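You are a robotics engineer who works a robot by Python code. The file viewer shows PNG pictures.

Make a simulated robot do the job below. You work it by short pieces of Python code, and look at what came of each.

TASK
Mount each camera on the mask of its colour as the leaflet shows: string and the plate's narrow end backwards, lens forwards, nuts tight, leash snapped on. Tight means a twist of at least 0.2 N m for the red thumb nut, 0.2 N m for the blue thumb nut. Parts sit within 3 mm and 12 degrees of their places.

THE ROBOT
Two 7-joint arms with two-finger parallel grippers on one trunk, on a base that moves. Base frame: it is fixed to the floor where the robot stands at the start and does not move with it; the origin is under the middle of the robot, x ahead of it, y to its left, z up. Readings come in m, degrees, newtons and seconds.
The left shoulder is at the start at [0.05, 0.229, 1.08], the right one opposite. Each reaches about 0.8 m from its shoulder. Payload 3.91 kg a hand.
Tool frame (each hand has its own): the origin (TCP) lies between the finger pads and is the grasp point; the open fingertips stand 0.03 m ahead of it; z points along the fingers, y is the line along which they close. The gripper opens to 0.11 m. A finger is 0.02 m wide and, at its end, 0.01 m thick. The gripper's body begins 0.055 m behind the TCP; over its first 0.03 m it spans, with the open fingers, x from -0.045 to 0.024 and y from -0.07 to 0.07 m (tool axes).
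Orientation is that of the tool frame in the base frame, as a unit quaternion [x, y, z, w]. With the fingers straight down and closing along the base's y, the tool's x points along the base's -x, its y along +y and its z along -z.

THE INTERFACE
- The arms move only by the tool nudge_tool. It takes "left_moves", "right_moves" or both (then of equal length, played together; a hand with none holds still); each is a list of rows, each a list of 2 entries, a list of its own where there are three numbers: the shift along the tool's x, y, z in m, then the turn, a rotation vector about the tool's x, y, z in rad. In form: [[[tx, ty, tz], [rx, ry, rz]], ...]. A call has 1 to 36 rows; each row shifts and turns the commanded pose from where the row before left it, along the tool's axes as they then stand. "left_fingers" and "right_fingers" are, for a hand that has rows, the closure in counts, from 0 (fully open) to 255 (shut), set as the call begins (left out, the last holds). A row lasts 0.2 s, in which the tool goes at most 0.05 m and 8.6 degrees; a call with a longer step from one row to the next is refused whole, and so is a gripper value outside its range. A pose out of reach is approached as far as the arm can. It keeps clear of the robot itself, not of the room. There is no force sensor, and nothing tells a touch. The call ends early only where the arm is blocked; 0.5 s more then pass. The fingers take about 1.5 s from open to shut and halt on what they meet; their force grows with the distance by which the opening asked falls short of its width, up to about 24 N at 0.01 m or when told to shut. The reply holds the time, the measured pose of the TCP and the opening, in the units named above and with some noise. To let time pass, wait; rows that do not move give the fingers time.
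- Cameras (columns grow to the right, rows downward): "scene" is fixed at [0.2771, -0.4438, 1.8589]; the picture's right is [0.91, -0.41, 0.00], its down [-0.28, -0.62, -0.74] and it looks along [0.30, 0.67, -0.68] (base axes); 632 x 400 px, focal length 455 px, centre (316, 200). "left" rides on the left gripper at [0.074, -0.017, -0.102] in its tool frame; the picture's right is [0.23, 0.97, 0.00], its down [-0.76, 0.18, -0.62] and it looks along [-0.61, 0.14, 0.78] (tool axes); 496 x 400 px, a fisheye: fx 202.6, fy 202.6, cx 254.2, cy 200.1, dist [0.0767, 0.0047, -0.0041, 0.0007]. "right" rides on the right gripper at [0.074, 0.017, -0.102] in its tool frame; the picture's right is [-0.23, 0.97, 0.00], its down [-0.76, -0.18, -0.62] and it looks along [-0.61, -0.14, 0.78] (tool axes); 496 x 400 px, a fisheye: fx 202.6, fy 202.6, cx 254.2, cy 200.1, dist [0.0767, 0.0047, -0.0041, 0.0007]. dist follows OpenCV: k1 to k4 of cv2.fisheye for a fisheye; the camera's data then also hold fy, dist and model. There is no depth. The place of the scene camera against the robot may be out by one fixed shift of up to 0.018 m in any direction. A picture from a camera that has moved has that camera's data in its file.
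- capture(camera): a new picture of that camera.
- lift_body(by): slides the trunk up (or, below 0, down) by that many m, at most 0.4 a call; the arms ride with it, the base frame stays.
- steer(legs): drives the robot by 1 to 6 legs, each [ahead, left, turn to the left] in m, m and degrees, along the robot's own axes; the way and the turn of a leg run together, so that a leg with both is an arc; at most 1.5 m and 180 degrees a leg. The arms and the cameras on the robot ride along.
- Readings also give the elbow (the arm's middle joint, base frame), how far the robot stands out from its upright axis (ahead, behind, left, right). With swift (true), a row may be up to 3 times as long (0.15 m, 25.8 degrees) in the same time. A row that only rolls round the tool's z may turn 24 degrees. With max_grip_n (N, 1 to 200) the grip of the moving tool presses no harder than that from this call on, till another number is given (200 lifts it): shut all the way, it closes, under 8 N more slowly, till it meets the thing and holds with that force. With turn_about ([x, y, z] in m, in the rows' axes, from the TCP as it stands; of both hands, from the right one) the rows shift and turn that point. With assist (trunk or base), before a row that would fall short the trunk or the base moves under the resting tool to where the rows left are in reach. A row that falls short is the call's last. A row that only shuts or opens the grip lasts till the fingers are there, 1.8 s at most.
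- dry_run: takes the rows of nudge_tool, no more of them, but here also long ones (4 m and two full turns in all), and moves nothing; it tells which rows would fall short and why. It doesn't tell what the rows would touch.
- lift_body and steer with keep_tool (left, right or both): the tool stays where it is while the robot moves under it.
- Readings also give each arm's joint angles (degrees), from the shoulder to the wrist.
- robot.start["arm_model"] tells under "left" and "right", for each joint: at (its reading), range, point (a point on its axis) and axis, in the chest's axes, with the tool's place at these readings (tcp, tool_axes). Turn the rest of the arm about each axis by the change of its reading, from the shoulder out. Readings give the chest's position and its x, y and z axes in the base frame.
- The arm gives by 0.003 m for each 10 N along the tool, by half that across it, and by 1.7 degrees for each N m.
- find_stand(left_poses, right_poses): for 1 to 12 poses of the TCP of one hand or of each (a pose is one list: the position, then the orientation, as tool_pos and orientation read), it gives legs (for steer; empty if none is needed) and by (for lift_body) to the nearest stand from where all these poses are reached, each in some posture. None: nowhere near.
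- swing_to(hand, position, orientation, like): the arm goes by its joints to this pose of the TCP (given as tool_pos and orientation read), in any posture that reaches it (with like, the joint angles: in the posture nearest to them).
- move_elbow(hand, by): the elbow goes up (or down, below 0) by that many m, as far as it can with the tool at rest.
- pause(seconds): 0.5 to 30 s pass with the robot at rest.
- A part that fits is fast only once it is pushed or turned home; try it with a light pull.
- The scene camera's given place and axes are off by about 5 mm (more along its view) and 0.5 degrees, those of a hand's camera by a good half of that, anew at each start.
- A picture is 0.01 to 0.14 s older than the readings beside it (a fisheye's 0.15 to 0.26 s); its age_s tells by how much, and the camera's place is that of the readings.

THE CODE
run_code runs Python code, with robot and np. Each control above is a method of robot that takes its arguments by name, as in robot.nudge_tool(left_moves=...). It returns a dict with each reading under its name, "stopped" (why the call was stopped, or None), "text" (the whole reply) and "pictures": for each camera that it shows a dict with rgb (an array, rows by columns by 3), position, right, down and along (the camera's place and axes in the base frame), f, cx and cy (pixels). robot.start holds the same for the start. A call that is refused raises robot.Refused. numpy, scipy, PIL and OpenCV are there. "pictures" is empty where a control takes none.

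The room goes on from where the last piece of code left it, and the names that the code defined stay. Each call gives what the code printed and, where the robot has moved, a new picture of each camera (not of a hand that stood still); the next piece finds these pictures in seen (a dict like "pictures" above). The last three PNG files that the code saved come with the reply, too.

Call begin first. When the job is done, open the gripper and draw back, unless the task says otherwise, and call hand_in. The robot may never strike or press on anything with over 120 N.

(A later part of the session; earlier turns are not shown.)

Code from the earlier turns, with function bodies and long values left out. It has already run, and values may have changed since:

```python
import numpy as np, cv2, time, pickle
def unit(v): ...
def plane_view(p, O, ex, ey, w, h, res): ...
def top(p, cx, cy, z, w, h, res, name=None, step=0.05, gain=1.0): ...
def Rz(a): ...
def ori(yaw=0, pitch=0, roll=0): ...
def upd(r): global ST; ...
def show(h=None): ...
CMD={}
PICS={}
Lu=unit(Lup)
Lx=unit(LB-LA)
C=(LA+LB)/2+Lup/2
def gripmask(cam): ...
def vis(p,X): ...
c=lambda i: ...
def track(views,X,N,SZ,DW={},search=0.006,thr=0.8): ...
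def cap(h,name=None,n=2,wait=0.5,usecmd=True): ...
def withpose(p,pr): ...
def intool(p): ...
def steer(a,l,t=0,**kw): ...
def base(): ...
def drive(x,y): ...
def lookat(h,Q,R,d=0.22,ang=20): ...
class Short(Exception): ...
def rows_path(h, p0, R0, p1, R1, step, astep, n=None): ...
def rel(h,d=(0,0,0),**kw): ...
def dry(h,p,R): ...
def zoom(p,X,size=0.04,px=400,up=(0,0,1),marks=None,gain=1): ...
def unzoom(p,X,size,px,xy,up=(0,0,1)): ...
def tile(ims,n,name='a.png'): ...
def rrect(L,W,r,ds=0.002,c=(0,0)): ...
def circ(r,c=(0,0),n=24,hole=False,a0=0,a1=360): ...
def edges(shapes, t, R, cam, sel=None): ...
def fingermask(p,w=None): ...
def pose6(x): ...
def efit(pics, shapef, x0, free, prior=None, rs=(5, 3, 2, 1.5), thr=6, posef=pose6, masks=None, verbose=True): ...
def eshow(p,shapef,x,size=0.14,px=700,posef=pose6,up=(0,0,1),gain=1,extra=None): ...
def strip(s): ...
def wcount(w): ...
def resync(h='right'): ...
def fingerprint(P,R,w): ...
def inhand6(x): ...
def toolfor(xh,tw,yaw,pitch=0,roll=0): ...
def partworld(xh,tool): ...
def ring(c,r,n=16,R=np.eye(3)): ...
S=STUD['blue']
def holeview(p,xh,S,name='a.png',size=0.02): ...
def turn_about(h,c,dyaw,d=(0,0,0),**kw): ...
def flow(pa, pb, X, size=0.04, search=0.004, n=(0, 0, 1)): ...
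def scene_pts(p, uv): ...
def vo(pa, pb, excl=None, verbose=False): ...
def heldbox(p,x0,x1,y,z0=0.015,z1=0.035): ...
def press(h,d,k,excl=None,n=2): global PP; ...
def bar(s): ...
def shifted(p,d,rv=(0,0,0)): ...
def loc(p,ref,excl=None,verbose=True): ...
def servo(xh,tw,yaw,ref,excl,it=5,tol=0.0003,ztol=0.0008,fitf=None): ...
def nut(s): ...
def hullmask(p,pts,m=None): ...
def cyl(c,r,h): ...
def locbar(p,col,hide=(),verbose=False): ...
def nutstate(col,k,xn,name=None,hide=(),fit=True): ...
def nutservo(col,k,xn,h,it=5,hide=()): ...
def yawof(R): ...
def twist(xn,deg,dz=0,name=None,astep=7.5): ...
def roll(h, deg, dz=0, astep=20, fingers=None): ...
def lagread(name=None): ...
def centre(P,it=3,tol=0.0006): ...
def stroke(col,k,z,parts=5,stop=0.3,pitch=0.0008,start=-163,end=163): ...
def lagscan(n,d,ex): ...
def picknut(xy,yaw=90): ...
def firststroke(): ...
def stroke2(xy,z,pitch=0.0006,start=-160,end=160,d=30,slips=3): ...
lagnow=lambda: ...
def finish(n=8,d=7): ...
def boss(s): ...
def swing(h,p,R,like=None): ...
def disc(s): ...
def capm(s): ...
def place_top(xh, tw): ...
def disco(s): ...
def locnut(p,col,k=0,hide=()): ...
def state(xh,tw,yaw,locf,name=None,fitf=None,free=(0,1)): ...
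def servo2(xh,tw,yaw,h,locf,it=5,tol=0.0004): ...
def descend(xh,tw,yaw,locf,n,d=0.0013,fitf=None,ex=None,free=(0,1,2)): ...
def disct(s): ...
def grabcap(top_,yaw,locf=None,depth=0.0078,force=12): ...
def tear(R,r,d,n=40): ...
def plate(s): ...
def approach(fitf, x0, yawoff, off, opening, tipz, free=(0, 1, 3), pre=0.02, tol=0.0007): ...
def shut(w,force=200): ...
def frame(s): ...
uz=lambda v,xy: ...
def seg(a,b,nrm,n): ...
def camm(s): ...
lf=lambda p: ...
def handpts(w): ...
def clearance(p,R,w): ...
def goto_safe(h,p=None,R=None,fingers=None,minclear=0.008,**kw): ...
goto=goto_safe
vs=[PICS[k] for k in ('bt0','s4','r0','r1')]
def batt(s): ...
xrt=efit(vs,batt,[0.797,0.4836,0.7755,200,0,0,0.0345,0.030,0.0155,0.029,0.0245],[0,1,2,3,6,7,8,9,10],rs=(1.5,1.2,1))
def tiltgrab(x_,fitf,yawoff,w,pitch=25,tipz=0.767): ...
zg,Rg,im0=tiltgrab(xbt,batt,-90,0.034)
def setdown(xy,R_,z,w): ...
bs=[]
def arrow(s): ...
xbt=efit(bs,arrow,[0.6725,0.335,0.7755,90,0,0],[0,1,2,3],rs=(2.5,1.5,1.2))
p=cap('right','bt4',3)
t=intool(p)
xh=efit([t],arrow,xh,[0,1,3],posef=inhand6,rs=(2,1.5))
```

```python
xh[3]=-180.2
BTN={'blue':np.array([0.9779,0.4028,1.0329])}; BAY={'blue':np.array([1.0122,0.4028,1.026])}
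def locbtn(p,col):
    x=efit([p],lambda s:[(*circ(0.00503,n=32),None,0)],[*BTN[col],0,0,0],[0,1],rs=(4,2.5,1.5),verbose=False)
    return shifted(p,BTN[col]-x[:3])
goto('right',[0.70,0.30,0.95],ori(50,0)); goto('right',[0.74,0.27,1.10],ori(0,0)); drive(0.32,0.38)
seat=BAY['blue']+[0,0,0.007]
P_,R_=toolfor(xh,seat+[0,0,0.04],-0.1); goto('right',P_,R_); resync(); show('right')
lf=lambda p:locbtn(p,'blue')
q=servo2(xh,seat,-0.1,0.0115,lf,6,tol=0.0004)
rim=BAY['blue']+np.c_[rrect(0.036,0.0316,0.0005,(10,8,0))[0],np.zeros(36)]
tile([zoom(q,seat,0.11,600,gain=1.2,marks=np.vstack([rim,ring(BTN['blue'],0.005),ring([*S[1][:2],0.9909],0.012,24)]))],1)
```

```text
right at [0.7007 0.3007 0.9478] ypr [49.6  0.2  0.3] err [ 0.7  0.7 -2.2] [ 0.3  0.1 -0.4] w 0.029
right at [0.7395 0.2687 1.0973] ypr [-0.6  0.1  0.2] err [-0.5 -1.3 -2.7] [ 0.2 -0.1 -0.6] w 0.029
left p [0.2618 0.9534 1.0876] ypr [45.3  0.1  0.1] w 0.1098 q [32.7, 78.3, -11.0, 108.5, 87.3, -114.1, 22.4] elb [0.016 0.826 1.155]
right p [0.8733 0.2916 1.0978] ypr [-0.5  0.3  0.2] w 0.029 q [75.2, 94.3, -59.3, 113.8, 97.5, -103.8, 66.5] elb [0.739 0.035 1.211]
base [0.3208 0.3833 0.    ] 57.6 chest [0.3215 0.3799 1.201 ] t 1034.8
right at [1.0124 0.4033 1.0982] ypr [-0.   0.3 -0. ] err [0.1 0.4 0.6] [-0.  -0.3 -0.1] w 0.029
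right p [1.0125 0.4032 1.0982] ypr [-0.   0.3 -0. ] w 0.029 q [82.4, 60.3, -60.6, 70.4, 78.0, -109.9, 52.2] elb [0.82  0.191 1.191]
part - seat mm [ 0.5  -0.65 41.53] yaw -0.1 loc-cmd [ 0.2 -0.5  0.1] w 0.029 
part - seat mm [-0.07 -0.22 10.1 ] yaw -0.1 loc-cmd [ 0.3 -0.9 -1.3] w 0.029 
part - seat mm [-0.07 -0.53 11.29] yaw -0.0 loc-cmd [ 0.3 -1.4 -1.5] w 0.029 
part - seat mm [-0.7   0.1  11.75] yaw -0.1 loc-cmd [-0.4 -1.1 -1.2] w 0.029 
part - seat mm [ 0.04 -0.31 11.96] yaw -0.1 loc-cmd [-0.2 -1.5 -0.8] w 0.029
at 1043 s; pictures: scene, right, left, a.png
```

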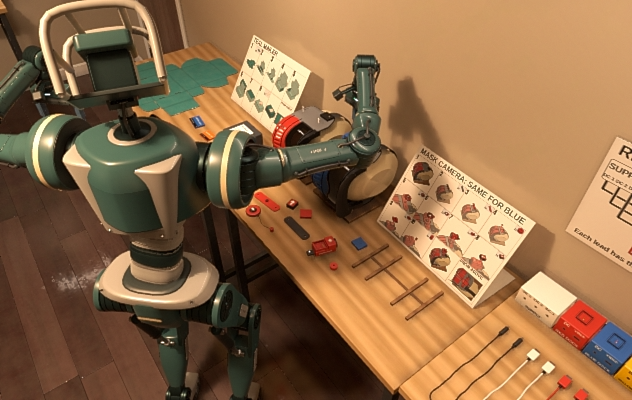

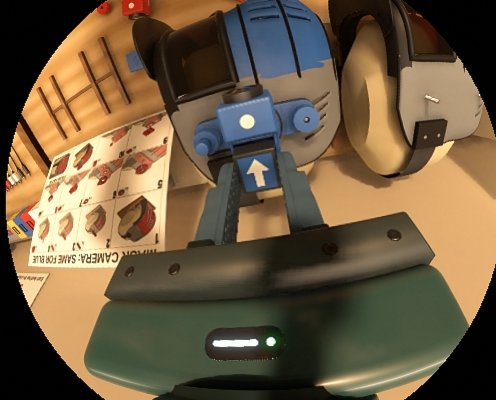

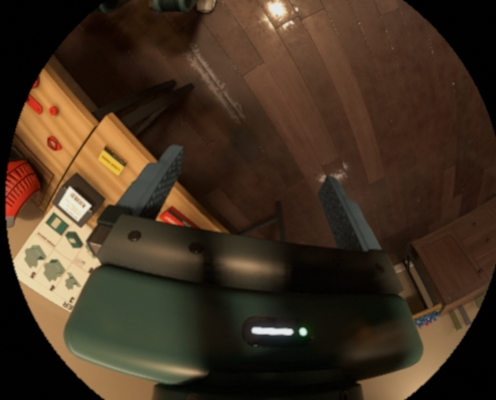

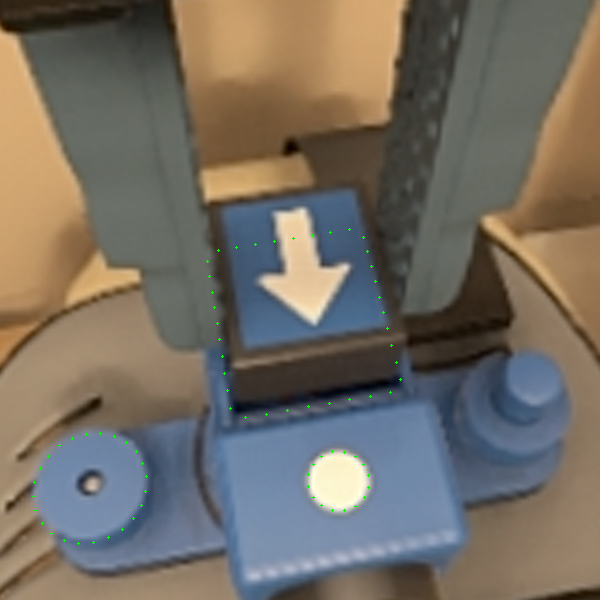

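```python
ex=np.vstack([heldbox(q,-0.03,0.055,0.022,0.022,0.05)])
q=descend(xh,seat,-0.1,lf,9,d=0.0016,fitf=arrow,ex=ex,free=(1,2))
```

```text
part - seat mm [-0.27 -0.14 10.7 ] yaw -0.1 loc-cmd [-0.5 -1.3 -0.5] w 0.029 slip [ 0.   -0.01 -0.07]
      moved [-0.11  0.1  -2.03] [ 0.   -0.05 -0.02]
part - seat mm [ 0.29 -0.38  8.28] yaw -0.2 loc-cmd [ 0.1 -1.5 -1.3] w 0.029 slip [ 0.   -0.01 -0.07]
      moved [ 0.24 -0.2  -0.84] [0.07 0.09 0.02]
part - seat mm [-0.1  -0.17  7.88] yaw -0.1 loc-cmd [-0.3 -1.3 -0.1] w 0.029 slip [ 0.   -0.02 -0.07]
      moved [-0.08  0.33 -1.4 ] [-0.15 -0.06 -0.05]
part - seat mm [ 0.11 -0.31  6.71] yaw -0.1 loc-cmd [-0.1 -1.5  0.3] w 0.029 slip [ 0.   -0.01 -0.07]
      moved [ 0.   -0.23 -0.46] [ 0.15 -0.02  0.04]
part - seat mm [-0.03 -0.26  6.28] yaw -0.1 loc-cmd [-0.3 -1.5  1.5] w 0.029 slip [ 0.   -0.01 -0.08]
      moved [-0.18  0.04 -0.86] [ 0.   -0.12 -0.04]
part - seat mm [-0.55 -0.15  7.1 ] yaw -0.2 loc-cmd [-0.8 -1.4  3.9] w 0.029 slip [ 0.   -0.01 -0.08]
      moved [ 0.09 -0.13 -0.84] [0.07 0.07 0.04]
part - seat mm [ 0.13 -0.29  2.3 ] yaw -0.1 loc-cmd [-0.1 -1.5  0.7] w 0.029 slip [ 0.   -0.01 -0.07]
      moved [-0.06  0.13 -2.55] [-0.07 -0.07 -0.04]
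part - seat mm [-0.24 -0.1   2.41] yaw -0.1 loc-cmd [-0.5 -1.3  2.4] w 0.029 slip [ 0.   -0.01 -0.08]
      moved [ 0.05 -0.11 -1.18] [0.03 0.05 0.  ]
part - seat mm [-0.1  -0.17  0.84] yaw -0.2 loc-cmd [-0.4 -1.4  2.5] w 0.029 slip [ 0.   -0.01 -0.08]
      moved [ 0.03 -0.06 -1.11] [-0.02  0.02 -0.02]
at 1054 s; pictures: scene, right
```

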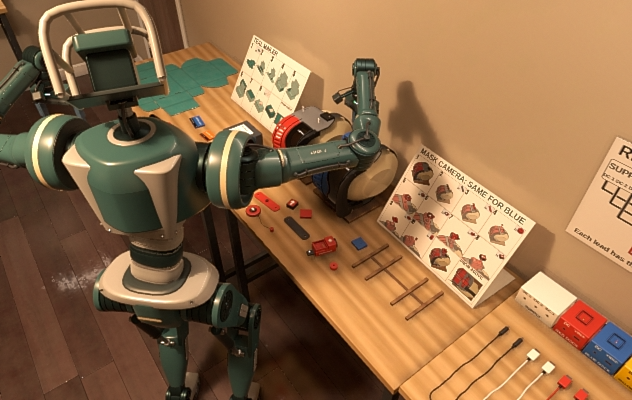

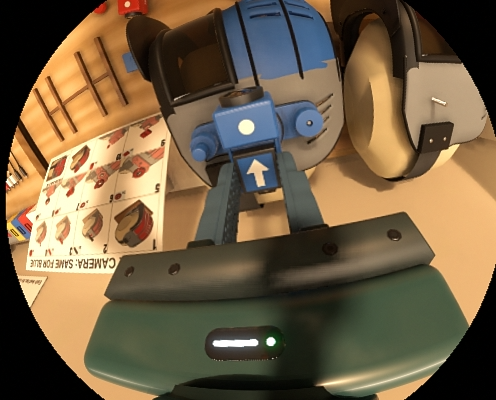

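```python
q=descend(xh,seat,-0.1,lf,4,d=0.0013,fitf=arrow,ex=ex,free=(1,2))
```

```text
part - seat mm [-0.1  -0.15  0.77] yaw -0.2 loc-cmd [-0.3 -1.3  3.7] w 0.029 slip [ 0.   -0.01 -0.08]
      moved [ 0.13  0.08 -0.11] [-0.06  0.08  0.01]
part - seat mm [-0.1  -0.15  0.73] yaw -0.2 loc-cmd [-0.4 -1.3  5. ] w 0.029 slip [ 0.   -0.01 -0.09]
      moved [-0.07  0.03 -0.03] [-0.01 -0.06 -0.01]
part - seat mm [-0.1  -0.16  0.71] yaw -0.2 loc-cmd [-0.4 -1.4  6.2] w 0.029 slip [ 0.   -0.   -0.09]
      moved [-0.06 -0.26 -0.03] [ 0.17 -0.04  0.01]
part - seat mm [-0.1  -0.14  0.67] yaw -0.2 loc-cmd [-0.4 -1.3  7.5] w 0.029 slip [ 0.   -0.01 -0.11]
      moved [-0.04  0.2  -0.09] [-0.12 -0.08 -0.02]
at 1058 s; pictures: scene
```

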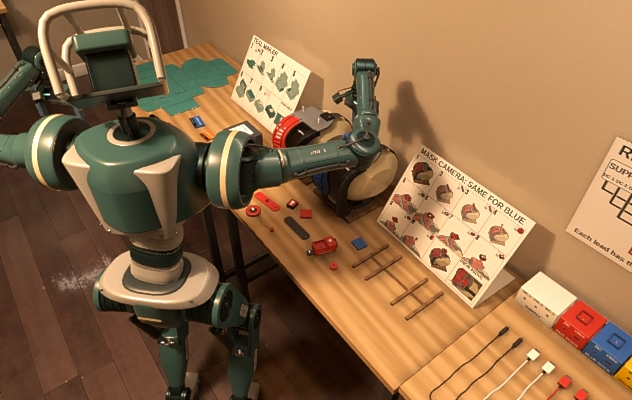

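```python
rel('right',(0,0,0.008),n=5); p=press('right',(0,0,0.0012),3,ex)
rel('right',(0,0,-0.003),quiet=True); goto('right',fingers=wcount(0.042),hold=4,quiet=True)
rel('right',(0,0,0.03),step=0.008,quiet=True); resync()
vs=[]
for t_,R_ in (([1.035,0.39,1.095],ori(0,0)),([1.02,0.40,1.095],ori(90,0)),([1.0,0.41,1.095],ori(175,0)),([1.01,0.38,1.08],ori(90,40))):
    goto('right',t_,R_,fingers=wcount(0.09),quiet=True); vs.append(cap('right','cb%d'%len(vs),3))
xa=efit(vs,arrow,[*seat,0,0,0],[0,1,2,3],rs=(2.5,1.5,1.2))
xb_=efit(vs,lambda s:[(*circ(0.00503,n=32),None,0)],[*BTN['blue'],0,0,0],[0,1,2],rs=(2.5,1.5))
tile([zoom(q,seat-[0.01,0,0.01],0.11,450,gain=1.2) for q in vs],4)
```

```text
right at [1.0122 0.4025 1.0582] ypr [ 0.1 -0.3  0.2] err [-0.4 -1.5 -0.6] [0.2 0.6 0.1] w 0.029
step 0 moved mm [-0.02  0.12  0.06] turn [-0.11  0.06  0.01] total [-0.02  0.12  0.06] read [1.012  0.4031 1.0582] read-cmd [-0.6 -0.8 -1.8] w 0.029
step 1 moved mm [-0.12 -0.19  0.08] turn [ 0.14 -0.07  0.  ] total [-0.14 -0.07  0.14] read [1.0119 0.4029 1.0584] read-cmd [-0.6 -1.  -2.8] w 0.029
step 2 moved mm [-0.12 -0.05  0.75] turn [ 0.09  0.04 -0.01] total [-0.26 -0.12  0.88] read [1.0121 0.4029 1.0589] read-cmd [-0.5 -1.1 -3.5] w 0.029
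efit [1.0115 0.4034 1.0352] [-0.53  0.    0.  ] [] n [44, 44, 44, 44] med px 0.17
efit [0.9774 0.4036 1.0329] [0. 0. 0.] [] n [32, 32, 32, 32] med px 0.14
at 1078 s; pictures: scene, right, a.png
```

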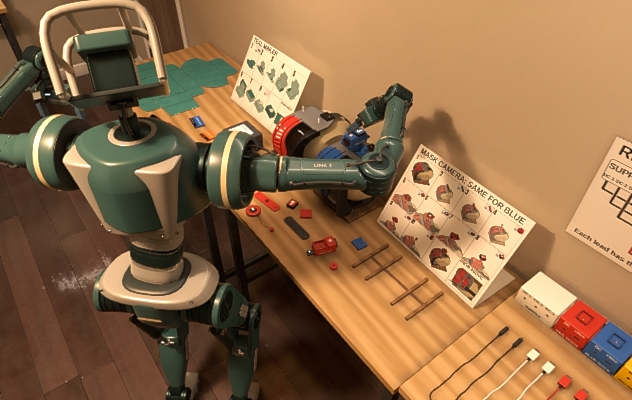

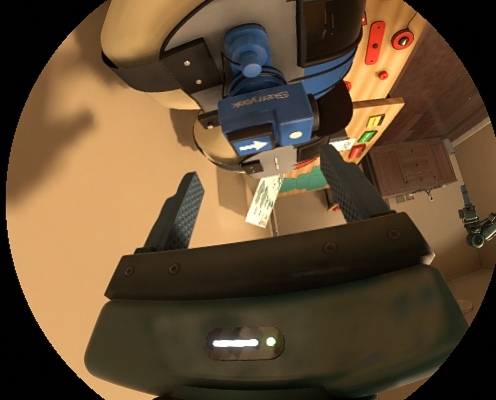

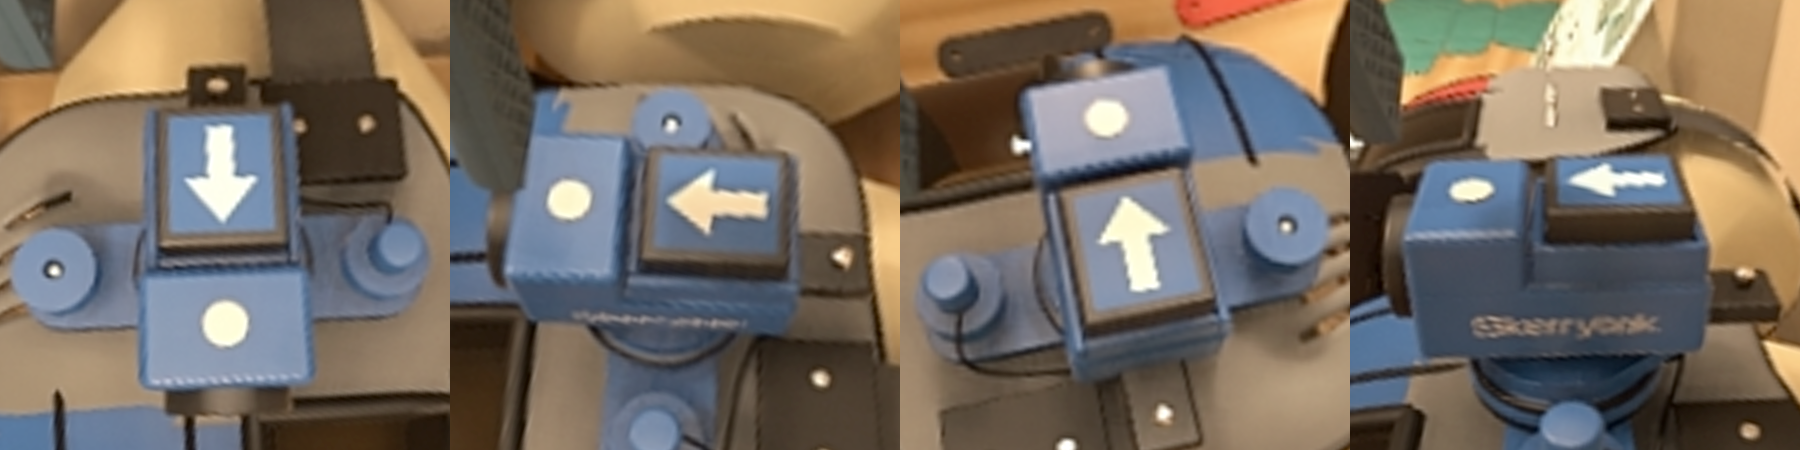

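```python
goto('right',[1.012,0.403,1.095],ori(90,0),fingers=255); resync(); goto('right',[1.012,0.403,1.068],step=0.006); centre([1.012,0.403,1.068])
p=cap('right',None,2); ex=heldbox(p,-0.03,0.03,0.05,0.022,0.065)
p=press('right',(0,0,-0.0016),9,ex)
```

```text
right at [1.013 0.4   1.096] ypr [90.  -0.1  0.1] err [ 1. -3.  1.] [-0.1  0.1  0. ] w 0.0
right at [1.0125 0.4027 1.0665] ypr [90.2  0.1  0.1] err [ 0.5 -0.3 -1.5] [-0.   0.   0.1] w 0.0
step 0 moved mm [-0.03  0.15 -0.97] turn [-0.01 -0.    0.03] total [-0.03  0.15 -0.97] read [1.0121 0.4032 1.0653] read-cmd [-0.4  2.4 -0.7] w 0.0
step 1 moved mm [-0.23 -0.77 -0.37] turn [ 0.44 -0.19  0.05] total [-0.26 -0.62 -1.34] read [1.012  0.4024 1.0649] read-cmd [-0.5  1.6  0.5] w 0.0
step 2 moved mm [ 0.18  0.14 -0.18] turn [-0.02  0.01  0.  ] total [-0.07 -0.48 -1.52] read [1.0122 0.4026 1.0647] read-cmd [-0.3  1.8  2. ] w 0.0
step 3 moved mm [ 0.3   0.01 -0.68] turn [-0.02  0.17 -0.01] total [ 0.22 -0.47 -2.2 ] read [1.0134 0.4023 1.0648] read-cmd [0.8 1.5 3.6] w 0.0
step 4 moved mm [-0.08 -0.02 -0.08] turn [ 0.01 -0.07  0.02] total [ 0.15 -0.49 -2.28] read [1.0133 0.4022 1.0647] read-cmd [0.8 1.4 5.1] w 0.0
step 5 moved mm [-0.1  -0.09  0.09] turn [ 0.09 -0.08  0.03] total [ 0.05 -0.58 -2.2 ] read [1.0133 0.4022 1.0647] read-cmd [0.8 1.5 6.7] w 0.0
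step 6 moved mm [-0.04 -0.07  0.13] turn [ 0.04 -0.05 -0.01] total [ 0.   -0.64 -2.07] read [1.0129 0.4026 1.0638] read-cmd [0.4 1.8 7.4] w 0.0
step 7 moved mm [-0.4  -0.57 -0.35] turn [ 0.4  -0.17  0.08] total [-0.39 -1.21 -2.42] read [1.0127 0.402  1.0643] read-cmd [0.1 1.2 9.6] w 0.0
step 8 moved mm [0.08 0.03 0.33] turn [-0.03  0.01 -0.02] total [-0.32 -1.19 -2.09] read [1.0128 0.4022 1.0643] read-cmd [ 0.2  1.4 11.1] w 0.0
at 1095 s; pictures: scene, right
```

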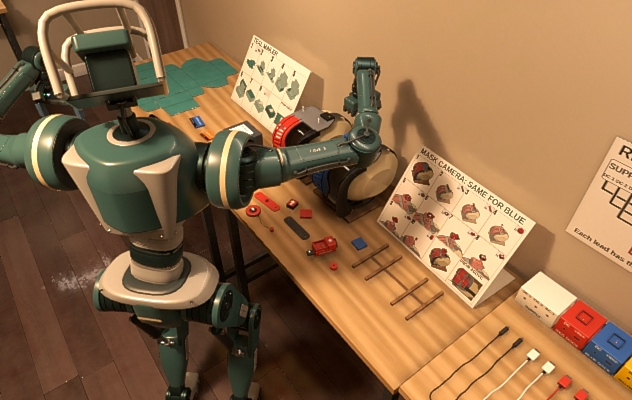

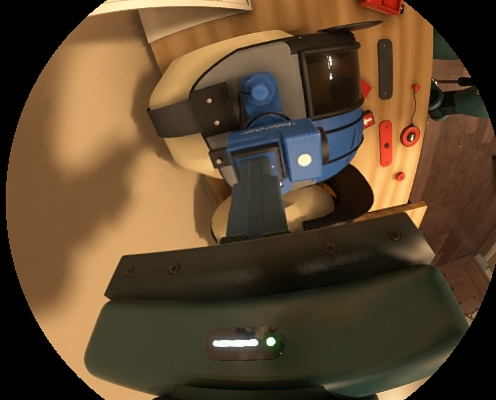

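```python
rel('right',(0,0,0.04),step=0.008,tol=0.02); resync()
p=cap('right',None,2); xa=efit([p],arrow,[*seat,0,0,0],[0,1,2,3],rs=(2.5,1.5,1.2),prior={0:0.0003,1:0.0003})
goto('right',[0.88,0.20,1.09],ori(0,0),fingers=wcount(0.06)); drive(0.28,0.28)
goto('right',[0.86,0.19,0.92],ori(0,0)); resync()
ls=[]
for t_,R_ in (([0.875,0.18,0.83],ori(0,0)),([0.865,0.195,0.83],ori(90,0)),([0.86,0.19,0.83],ori(170,0)),([0.83,0.19,0.815],ori(0,35))):
    if len(ls)==3: goto('right',[0.85,0.18,0.85],ori(0,0),quiet=True)
    goto('right',t_,R_,quiet=True); ls.append(cap('right','ld%d'%len(ls),4)); print(ST['right_joint angles'])
tile([top(q,0.865,0.208,0.769,0.06,0.06,0.06/450,step=0.01,gain=1.3) for q in ls[:3]]+[zoom(ls[3],[0.865,0.208,0.765],0.06,450,gain=1.3)],4)
tile([plane_view(PICS['l3_3'],C-0.146*Lx-0.103*Lu,Lx,-Lu,0.07,0.07,0.0001),plane_view(PICS['l3_2'],C-0.05*Lx-0.11*Lu,Lx,-Lu,0.07,0.07,0.0001)],2,'b.png')
```

```text
right at [1.0122 0.4021 1.0921] ypr [90.   0.2 -0. ] err [-0.3  1.3 -1.1] [ 0.  -0.1 -0. ] w 0.0
efit [1.0119 0.4028 1.034 ] [-0.4  0.   0. ] [] n [21] med px 0.07
right at [0.8808 0.1988 1.0899] ypr [-0.4  0.   0.3] err [ 0.8 -1.2 -0.1] [ 0.3 -0.  -0.4] w 0.059
left p [0.2191 0.8489 1.0864] ypr [45.3  0.1  0.1] w 0.1098 q [32.9, 78.1, -10.9, 108.5, 87.2, -114.5, 22.4] elb [-0.026  0.723  1.154]
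right p [0.8382 0.0968 1.0893] ypr [-0.1 -0.1  0. ] w 0.059 q [78.4, 108.8, -66.6, 111.9, 98.3, -100.1, 50.0] elb [ 0.634 -0.116  1.222]
base [0.2793 0.2752 0.    ] 57.5 chest [0.2787 0.2761 1.2009] t 1102.5
right at [0.8589 0.1913 0.9181] ypr [-0.1 -0.1 -0.1] err [-1.1  1.3 -1.9] [-0.1  0.1 -0.1] w 0.059
[56.0, 84.1, -86.5, 95.7, 83.0, -60.3, 58.7]
[55.5, 82.8, -85.6, 97.9, 80.8, -61.2, -27.8]
[54.3, 84.0, -85.0, 99.0, 80.9, -60.6, -107.6]
[36.6, 85.0, -85.4, 120.5, 15.2, -61.1, 115.5]
at 1120 s; pictures: scene, right, left, a.png, b.png
```

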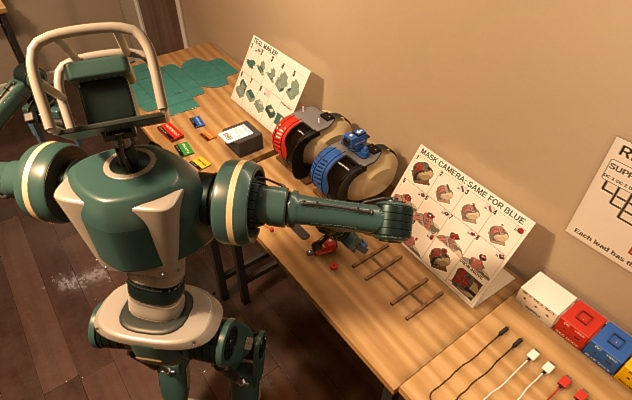

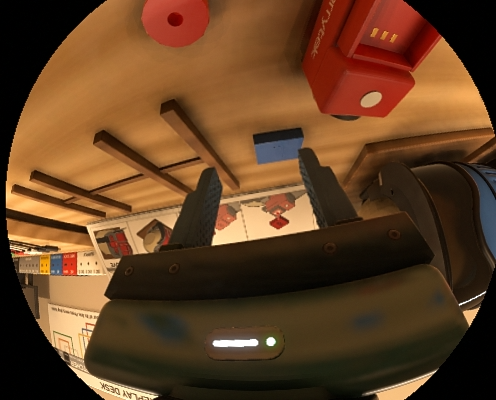

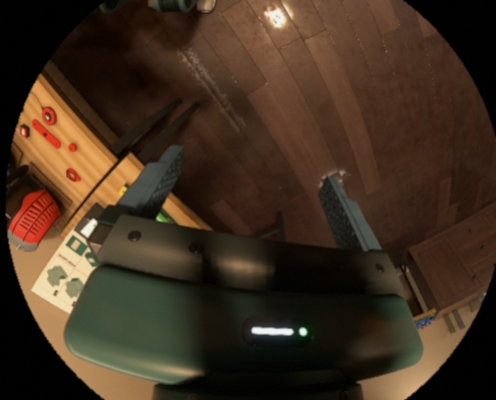

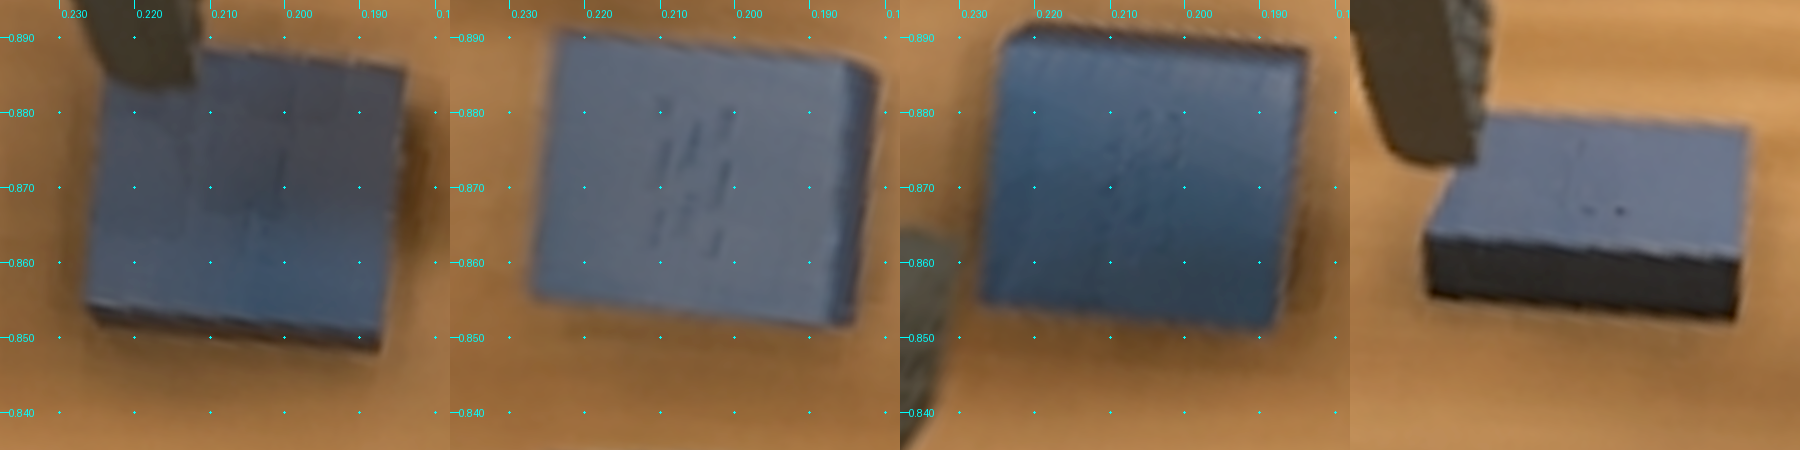

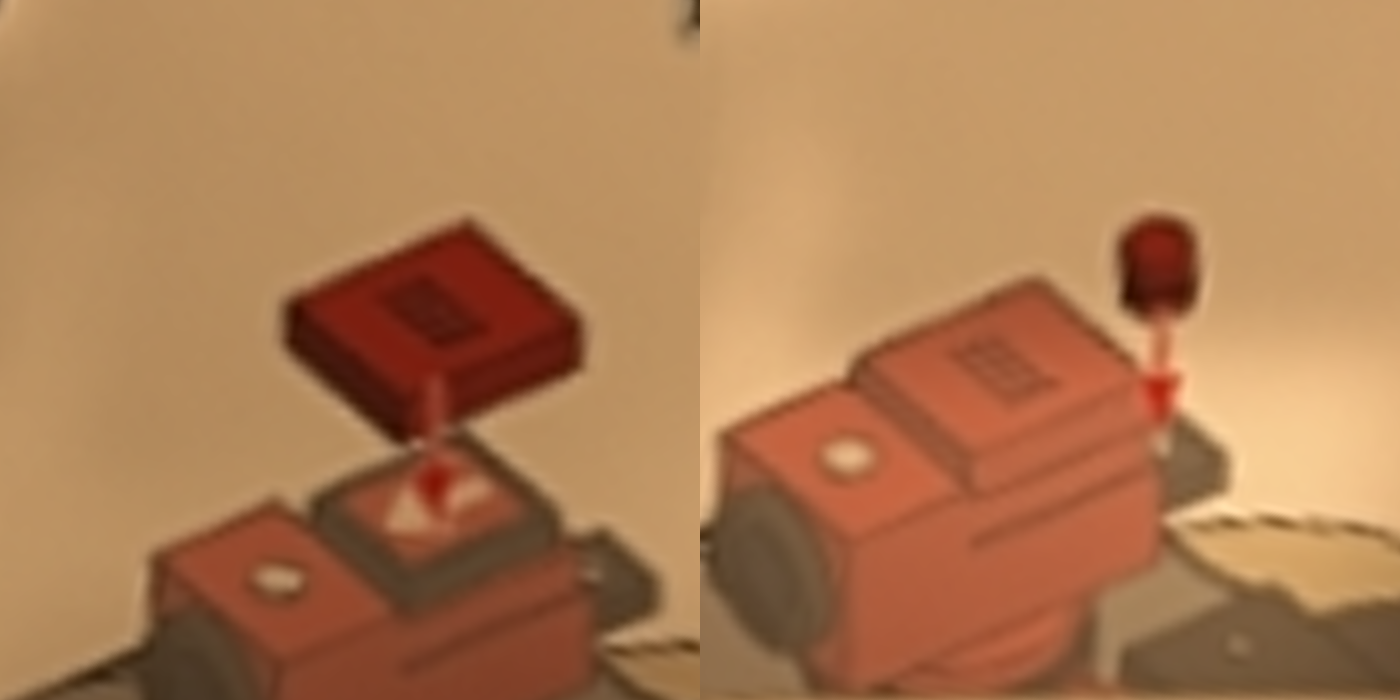

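```python
def lid(s): return [(*rrect(s[0],s[1],0.0008,(12,10,0)),-s[2],0)]
def lidtop(s): return [(*rrect(s[0],s[1],0.0008,(12,10,0)),None,0)]
xl=efit(ls,lidtop,[0.870,0.2052,0.769,85,0,0,0.0397,0.0357],[0,1,2,3,6,7],rs=(2,1.5,1.2))
x_=efit(ls,lid,list(xl)+[0.009],[0,1,2,3,6,7,8],rs=(2,1.5,1.2))
LID=[xl[6],xl[7],0.009]
goto('right',[0.85,0.18,0.86],ori(0,0)); goto('right',[0.865,0.20,0.86],ori(85,0))
xh,p=approach(lidtop,list(xl[:6])+LID,0,(0,0),0.05,0.7632); print(xh[:6])
shut(0.036); rel('right',(0,0,0.03),step=0.006); p=cap('right','ld4',3); t=intool(p)
xh=efit([t],lidtop,xh,[0,1,3],posef=inhand6,rs=(2,1.5,1.2))
x_=efit([t],lid,xh,[0,1,3],posef=inhand6,rs=(2,1.5,1.2))
tile([eshow(t,lidtop,xh,0.07,500,posef=inhand6,up=(0,0,-1),gain=1.3)]+[eshow(q,lidtop,xl,0.07,500,gain=1.3) for q in (ls[1],ls[3])],3)
```

```text
efit [0.8704 0.2055 0.7696] [84.78  0.    0.  ] [40.4  35.63] n [36, 43, 39, 34] med px 0.24
efit [0.8704 0.2056 0.7696] [84.48  0.    0.  ] [40.24 35.73  9.93] n [36, 41, 38, 35] med px 0.24
right at [0.852  0.1797 0.8617] ypr [0.1 0.1 0.1] err [ 2.  -0.3  1.7] [ 0.1 -0.1  0.1] w 0.059
right at [0.8658 0.1982 0.8632] ypr [85.1  0.2 -0.2] err [ 0.8 -1.8  3.2] [ 0.1 -0.2  0.1] w 0.059
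right at [0.8729 0.2036 0.8301] ypr [85.1  0.2 -0.2] err [ 2.5 -1.9  1.9] [ 0.1 -0.2  0.3] w 0.05
efit [0.8708 0.205  0.7696] [84.86  0.    0.  ] [40.4  35.63  9.  ] n [44] med px 0.27
grip point - tcp [ 0.84 -0.59 -5.86] yaw err 0.1
grip point - tcp [-0.28  0.07  0.34] yaw err 0.3
[   0.        0.0003    0.0233 -179.6541    0.        0.    ]
opening 0.0354
right at [0.8722 0.2064 0.8227] ypr [84.6 -0.2  0. ] err [0.6 2.  0.8] [-0.2  0.  -0.3] w 0.0354
efit [ 0.0005 -0.0001  0.0233] [-180.8    0.     0. ] [40.4  35.63  9.  ] n [22] med px 0.23
efit [0.0003 0.0002 0.0233] [-179.8    0.     0. ] [40.4  35.63  9.  ] n [22] med px 0.09
at 1135 s; pictures: scene, right, a.png
```

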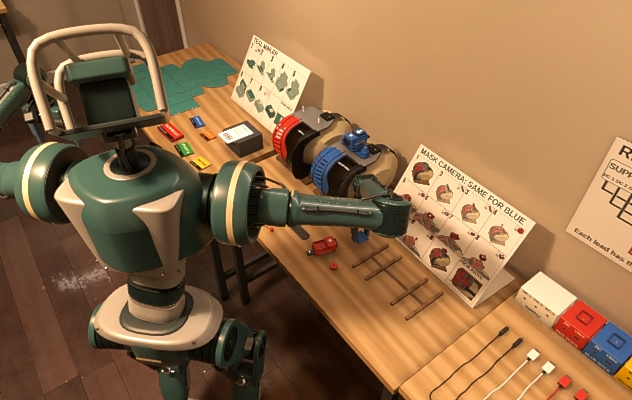

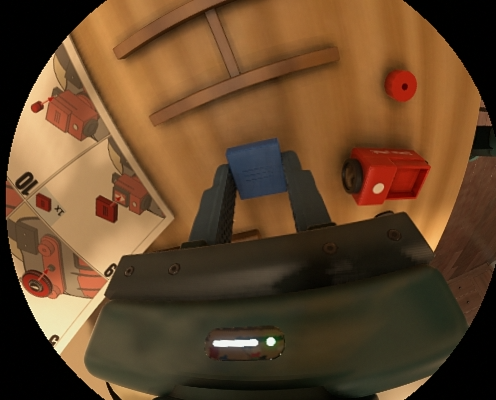

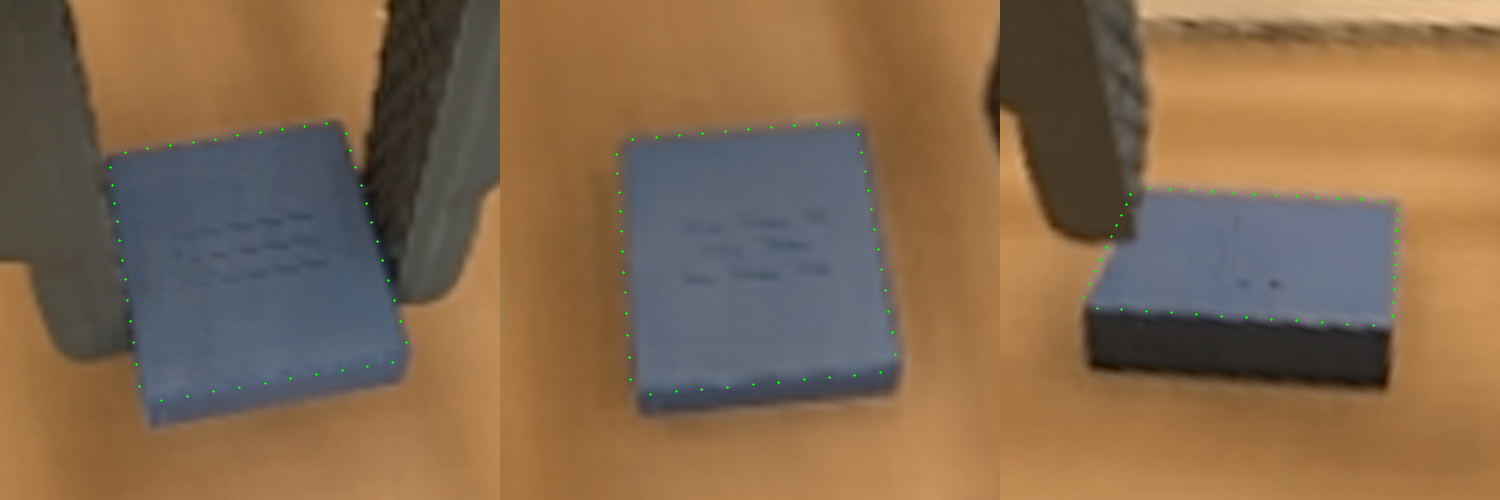

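```python
xh[:4]=[0.0002,0.0,0.0233,-180]
goto('right',[0.84,0.18,0.95],ori(50,0)); goto('right',[0.85,0.18,1.10],ori(0,0)); drive(0.32,0.38)
seat=np.array([1.0121,0.4027,1.0368])
P_,R_=toolfor(xh,seat+[0,0,0.035],-0.2); goto('right',P_,R_); resync()
q=servo2(xh,seat,-0.2,0.010,lf,7,tol=0.0004)
ex=heldbox(q,-0.03,0.055,0.024,0.02,0.05)
tile([zoom(q,seat,0.11,500,gain=1.2)],1)
q=descend(xh,seat,-0.2,lf,8,d=0.0015,fitf=lidtop,ex=ex,free=(2,))
```

```text
right at [0.8398 0.1819 0.9508] ypr [49.5 -0.2 -0.1] err [-0.2  1.9  0.8] [-0.3  0.  -0.5] w 0.0354
right at [0.85   0.1812 1.0996] ypr [-0.   0.2 -0. ] err [ 0.   1.2 -0.4] [-0.  -0.2 -0. ] w 0.0354
left p [0.2594 0.9513 1.0873] ypr [45.4  0.1 -0.1] w 0.1098 q [33.1, 77.8, -10.6, 108.4, 87.1, -115.0, 22.4] elb [0.014 0.825 1.153]
right p [0.8923 0.2858 1.0998] ypr [-0.   0.1 -0.1] w 0.0354 q [65.1, 93.4, -49.0, 109.3, 96.8, -104.8, 62.7] elb [0.742 0.036 1.211]
base [0.3171 0.3775 0.    ] 57.5 chest [0.3202 0.378  1.1984] t 1140.5
right at [1.0112 0.4018 1.0932] ypr [-0.   0.1 -0.1] err [-1.1 -0.9 -1.9] [-0.1 -0.1  0.2] w 0.0354
part - seat mm [-0.99 -1.43 33.59] yaw 0.2 loc-cmd [ 0.2 -1.1  0.1] w 0.0354 
part - seat mm [ 0.14  0.37 10.27] yaw 0.2 loc-cmd [ 0.4 -0.8  0.3] w 0.0354 
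part - seat mm [0.4  0.22 8.08] yaw 0.2 loc-cmd [ 0.6 -0.9 -0.4] w 0.0354 slip [0.   0.   4.94]
      moved [ 0.   -0.1  -1.05] [-0.  0. -0.]
part - seat mm [0.19 0.31 7.86] yaw 0.2 loc-cmd [ 0.4 -0.8  0.9] w 0.0354 slip [0.  0.  4.9]
      moved [ 0.06 -0.05 -1.03] [ 0.02  0.02 -0.  ]
part - seat mm [-0.44 -0.3   7.87] yaw 0.2 loc-cmd [-0.2 -1.4  2.4] w 0.0354 slip [0.   0.   4.88]
      moved [-0.45 -0.63 -0.77] [-0.04 -0.03 -0.  ]
part - seat mm [ 1.04 -0.73  4.06] yaw 0.3 loc-cmd [ 1.3 -1.9  0.1] w 0.0354 slip [0.   0.   4.88]
      moved [ 0.89 -0.36 -2.1 ] [ 0.02 -0.02 -0.01]
part - seat mm [ 1.05 -0.75  4.06] yaw 0.3 loc-cmd [ 1.3 -1.9  1.6] w 0.0354 slip [0.   0.   4.88]
      moved [-0.01 -0.04 -0.01] [ 0.   -0.   -0.01]
part - seat mm [ 0.8  -0.1   3.86] yaw 0.2 loc-cmd [ 1.  -1.3  2.9] w 0.0354 slip [0.   0.   4.92]
      moved [-0.42  0.58 -0.23] [ 0.16 -0.01 -0.01]
part - seat mm [ 0.8  -0.1   3.85] yaw 0.2 loc-cmd [ 1.  -1.3  4.4] w 0.0354 slip [0.   0.   4.92]
      moved [-0.1   0.05 -0.02] [-0.03 -0.07 -0.03]
part - seat mm [ 0.48 -0.    4.93] yaw 0.2 loc-cmd [ 0.7 -1.2  7. ] w 0.0354 slip [0.  0.  4.9]
      moved [-0.03  0.02 -0.06] [ 0.01 -0.08  0.  ]
at 1155 s; pictures: scene, right, left, a.png
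```

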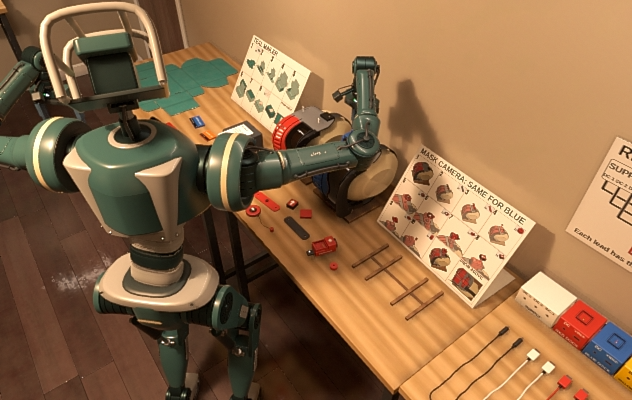

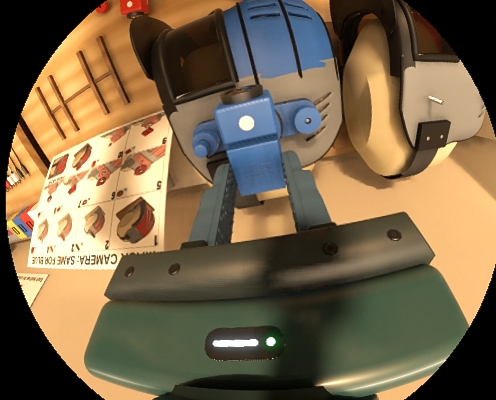

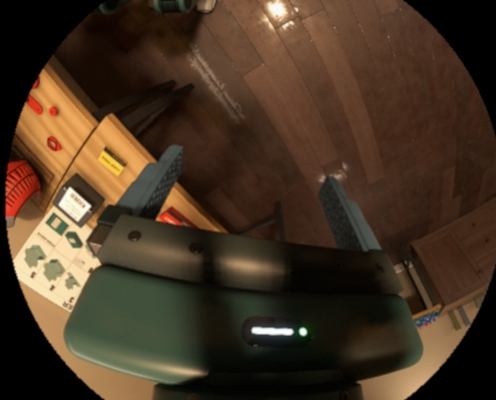

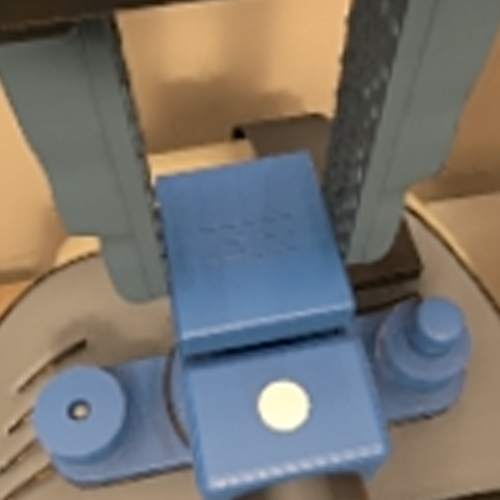

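```python
rel('right',(0,0,0.0062),n=5); p=press('right',(0,0,0.0012),3,ex)
q,e,dy=state(xh,seat,-0.2,lf)
tile([zoom(q,seat,0.08,600,gain=1.3)],1)
```

```text
right at [1.0127 0.4035 1.065 ] ypr [ 0.1 -0.1 -0.1] err [ 0.6 -0.4  0.8] [0.1 0.2 0.1] w 0.0354
step 0 moved mm [0.04 0.05 3.16] turn [ 0.02 -0.07 -0.01] total [0.04 0.05 3.16] read [1.0121 0.4029 1.0681] read-cmd [ 0.  -1.   2.7] w 0.0354
step 1 moved mm [-0.06 -0.05  0.8 ] turn [-0.02  0.   -0.01] total [-0.02 -0.01  3.96] read [1.0123 0.4029 1.0687] read-cmd [ 0.3 -1.   2. ] w 0.0354
step 2 moved mm [-0.1   0.07  1.04] turn [ 0.   -0.04  0.01] total [-0.12  0.06  5.  ] read [1.0119 0.4028 1.0693] read-cmd [-0.2 -1.1  1.5] w 0.0354
part - seat mm [0.63 0.25 9.18] yaw 0.2 loc-cmd [ 0.9 -0.9  1.4] w 0.0354
at 1161 s; pictures: scene, right, a.png
```

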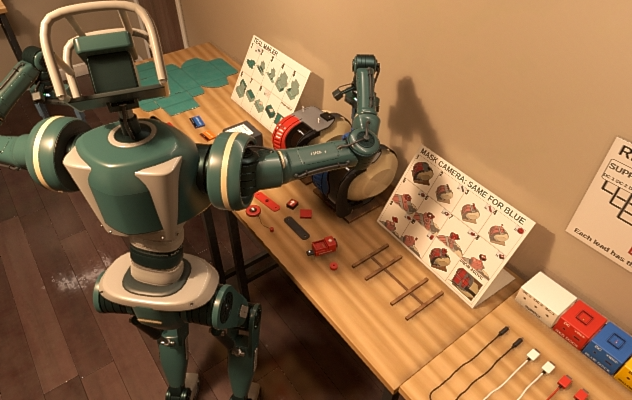

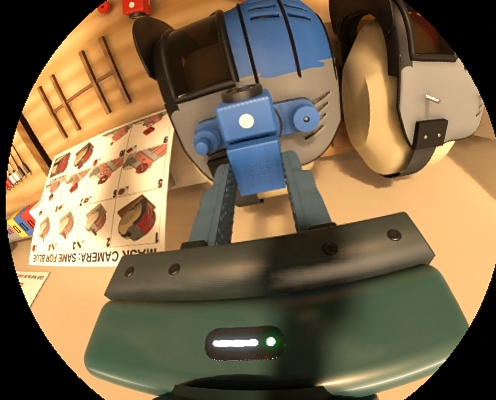

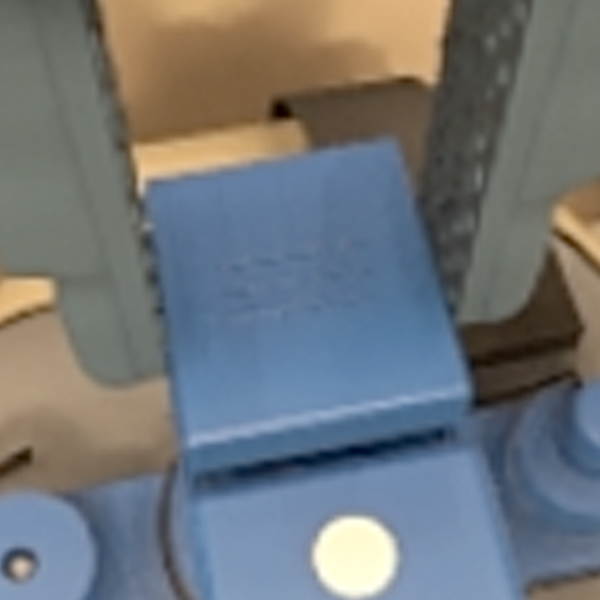

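```python
def insert(xh,tw,yaw,locf,n,d=0.0012,ex=None,gain=0.6,maxlag=0.005,base=None):
    pa=cap('right',None,2,usecmd=False); q,e,dy=state(xh,tw,yaw,locf)
    base=(q['tool'][0][2]-CMD['right'][0][2]) if base is None else base
    for i in range(n):
        c=-e[:2]*gain if np.linalg.norm(e[:2])>0.0003 else np.zeros(2); c=np.clip(c,-0.0006,0.0006)
        rel('right',(c[0],c[1],-d),n=2,quiet=True,tol=0.02); q,e,dy=state(xh,tw,yaw,locf,'last')
        if ex is not None:
            dp,da=vo(pa,PICS['last'],ex); print('      moved',(dp*1000).round(2),da.round(2)); pa=PICS['last']
        if q['tool'][0][2]-CMD['right'][0][2]-base>maxlag: print('resists'); break
    return q
seat=np.array([1.0118,0.4027,1.0368])
q=servo2(xh,seat,-0.2,0.0085,lf,5,tol=0.00035)
q=insert(xh,seat,-0.2,lf,8,ex=ex,maxlag=0.004)
```

```text
part - seat mm [0.93 0.21 9.13] yaw 0.2 loc-cmd [ 0.9 -0.9  1.4] w 0.0354 
part - seat mm [ 0.37 -0.62  8.14] yaw 0.3 loc-cmd [ 1.  -1.6  0.8] w 0.0354 
part - seat mm [ 0.18 -0.16  8.85] yaw 0.2 loc-cmd [ 1.  -1.5  1.3] w 0.0354 
part - seat mm [ 0.18 -0.09  8.91] yaw 0.2 loc-cmd [ 1.  -1.5  1.4] w 0.0354 
part - seat mm [0.07 0.07 8.01] yaw 0.2 loc-cmd [ 0.9 -1.4  1.7] w 0.0354 
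      moved [ 0.1   0.07 -1.33] [0.03 0.03 0.03]
part - seat mm [0.04 0.22 7.09] yaw 0.2 loc-cmd [ 0.9 -1.2  1.9] w 0.0354 
      moved [-0.02  0.07 -1.06] [ 0.01 -0.02  0.01]
part - seat mm [0.07 0.07 5.91] yaw 0.2 loc-cmd [ 0.9 -1.4  2. ] w 0.0354 
      moved [ 0.07 -0.15 -1.07] [0.01 0.03 0.  ]
part - seat mm [ 0.24 -0.06  4.11] yaw 0.2 loc-cmd [ 1.1 -1.5  1.4] w 0.0354 
      moved [-0.03 -0.05 -1.33] [-0.01 -0.01 -0.03]
part - seat mm [ 0.2  -0.03  4.04] yaw 0.2 loc-cmd [ 1.  -1.4  2.5] w 0.0354 
      moved [-0.08  0.06 -0.21] [ 0.04 -0.03  0.02]
part - seat mm [1.   0.01 4.26] yaw 0.2 loc-cmd [ 1.8 -1.4  3.9] w 0.0354 
      moved [0.52 0.02 0.32] [ 0.02 -0.18 -0.05]
part - seat mm [0.87 0.01 4.62] yaw 0.2 loc-cmd [ 2.2 -1.4  5.5] w 0.0354 
      moved [-0.1  -0.19  0.  ] [ 0.11 -0.09 -0.01]
resists
at 1172 s; pictures: scene, right
```

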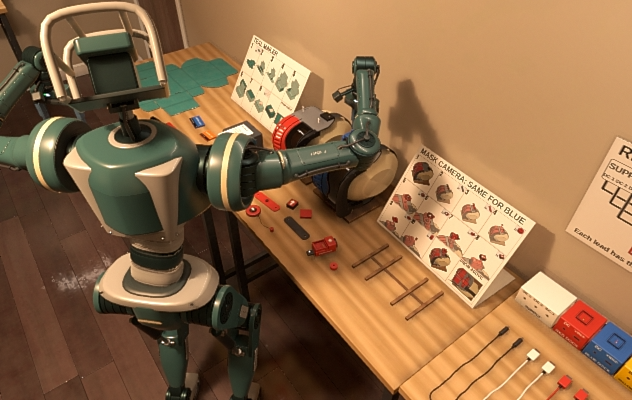

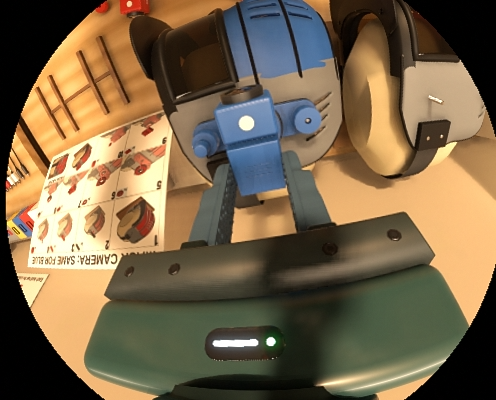

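```python
rel('right',(0,0,0.0035),n=3,quiet=True); goto('right',fingers=wcount(0.048),hold=4,quiet=True)
rel('right',(0,0,0.03),step=0.008,quiet=True); resync()
vs=[]
for t_,R_ in (([1.035,0.39,1.10],ori(0,0)),([1.02,0.40,1.10],ori(90,0)),([1.012,0.385,1.085],ori(90,40)),([1.012,0.365,1.07],ori(90,58))):
    goto('right',t_,R_,fingers=wcount(0.11),quiet=True); vs.append(cap('right','cl%d'%len(vs),3)); print(ST['right_joint angles'])
x_=efit(vs,lidtop,[*seat[:2],1.041,0,0,0]+LID,[0,1,2,3,4,5],rs=(2.5,1.5,1.2))
tile([zoom(q,seat-[0.01,0,0.01],0.10,600,gain=1.3) for q in vs[1:]],3)
```

```text
[84.5, 58.4, -60.4, 62.3, 75.2, -110.9, 45.9]
[84.7, 59.8, -62.5, 67.8, 77.9, -110.0, -39.2]
[61.4, 81.6, -50.3, 79.4, 114.1, -73.9, -50.3]
[49.0, 90.3, -54.0, 79.6, 145.9, -57.9, -74.3]
efit [1.0111 0.4034 1.0401] [-2.1   2.16 -7.22] [40.4  35.63  9.  ] n [42, 28, 26, 25] med px 0.39
at 1185 s; pictures: scene, right, a.png
```

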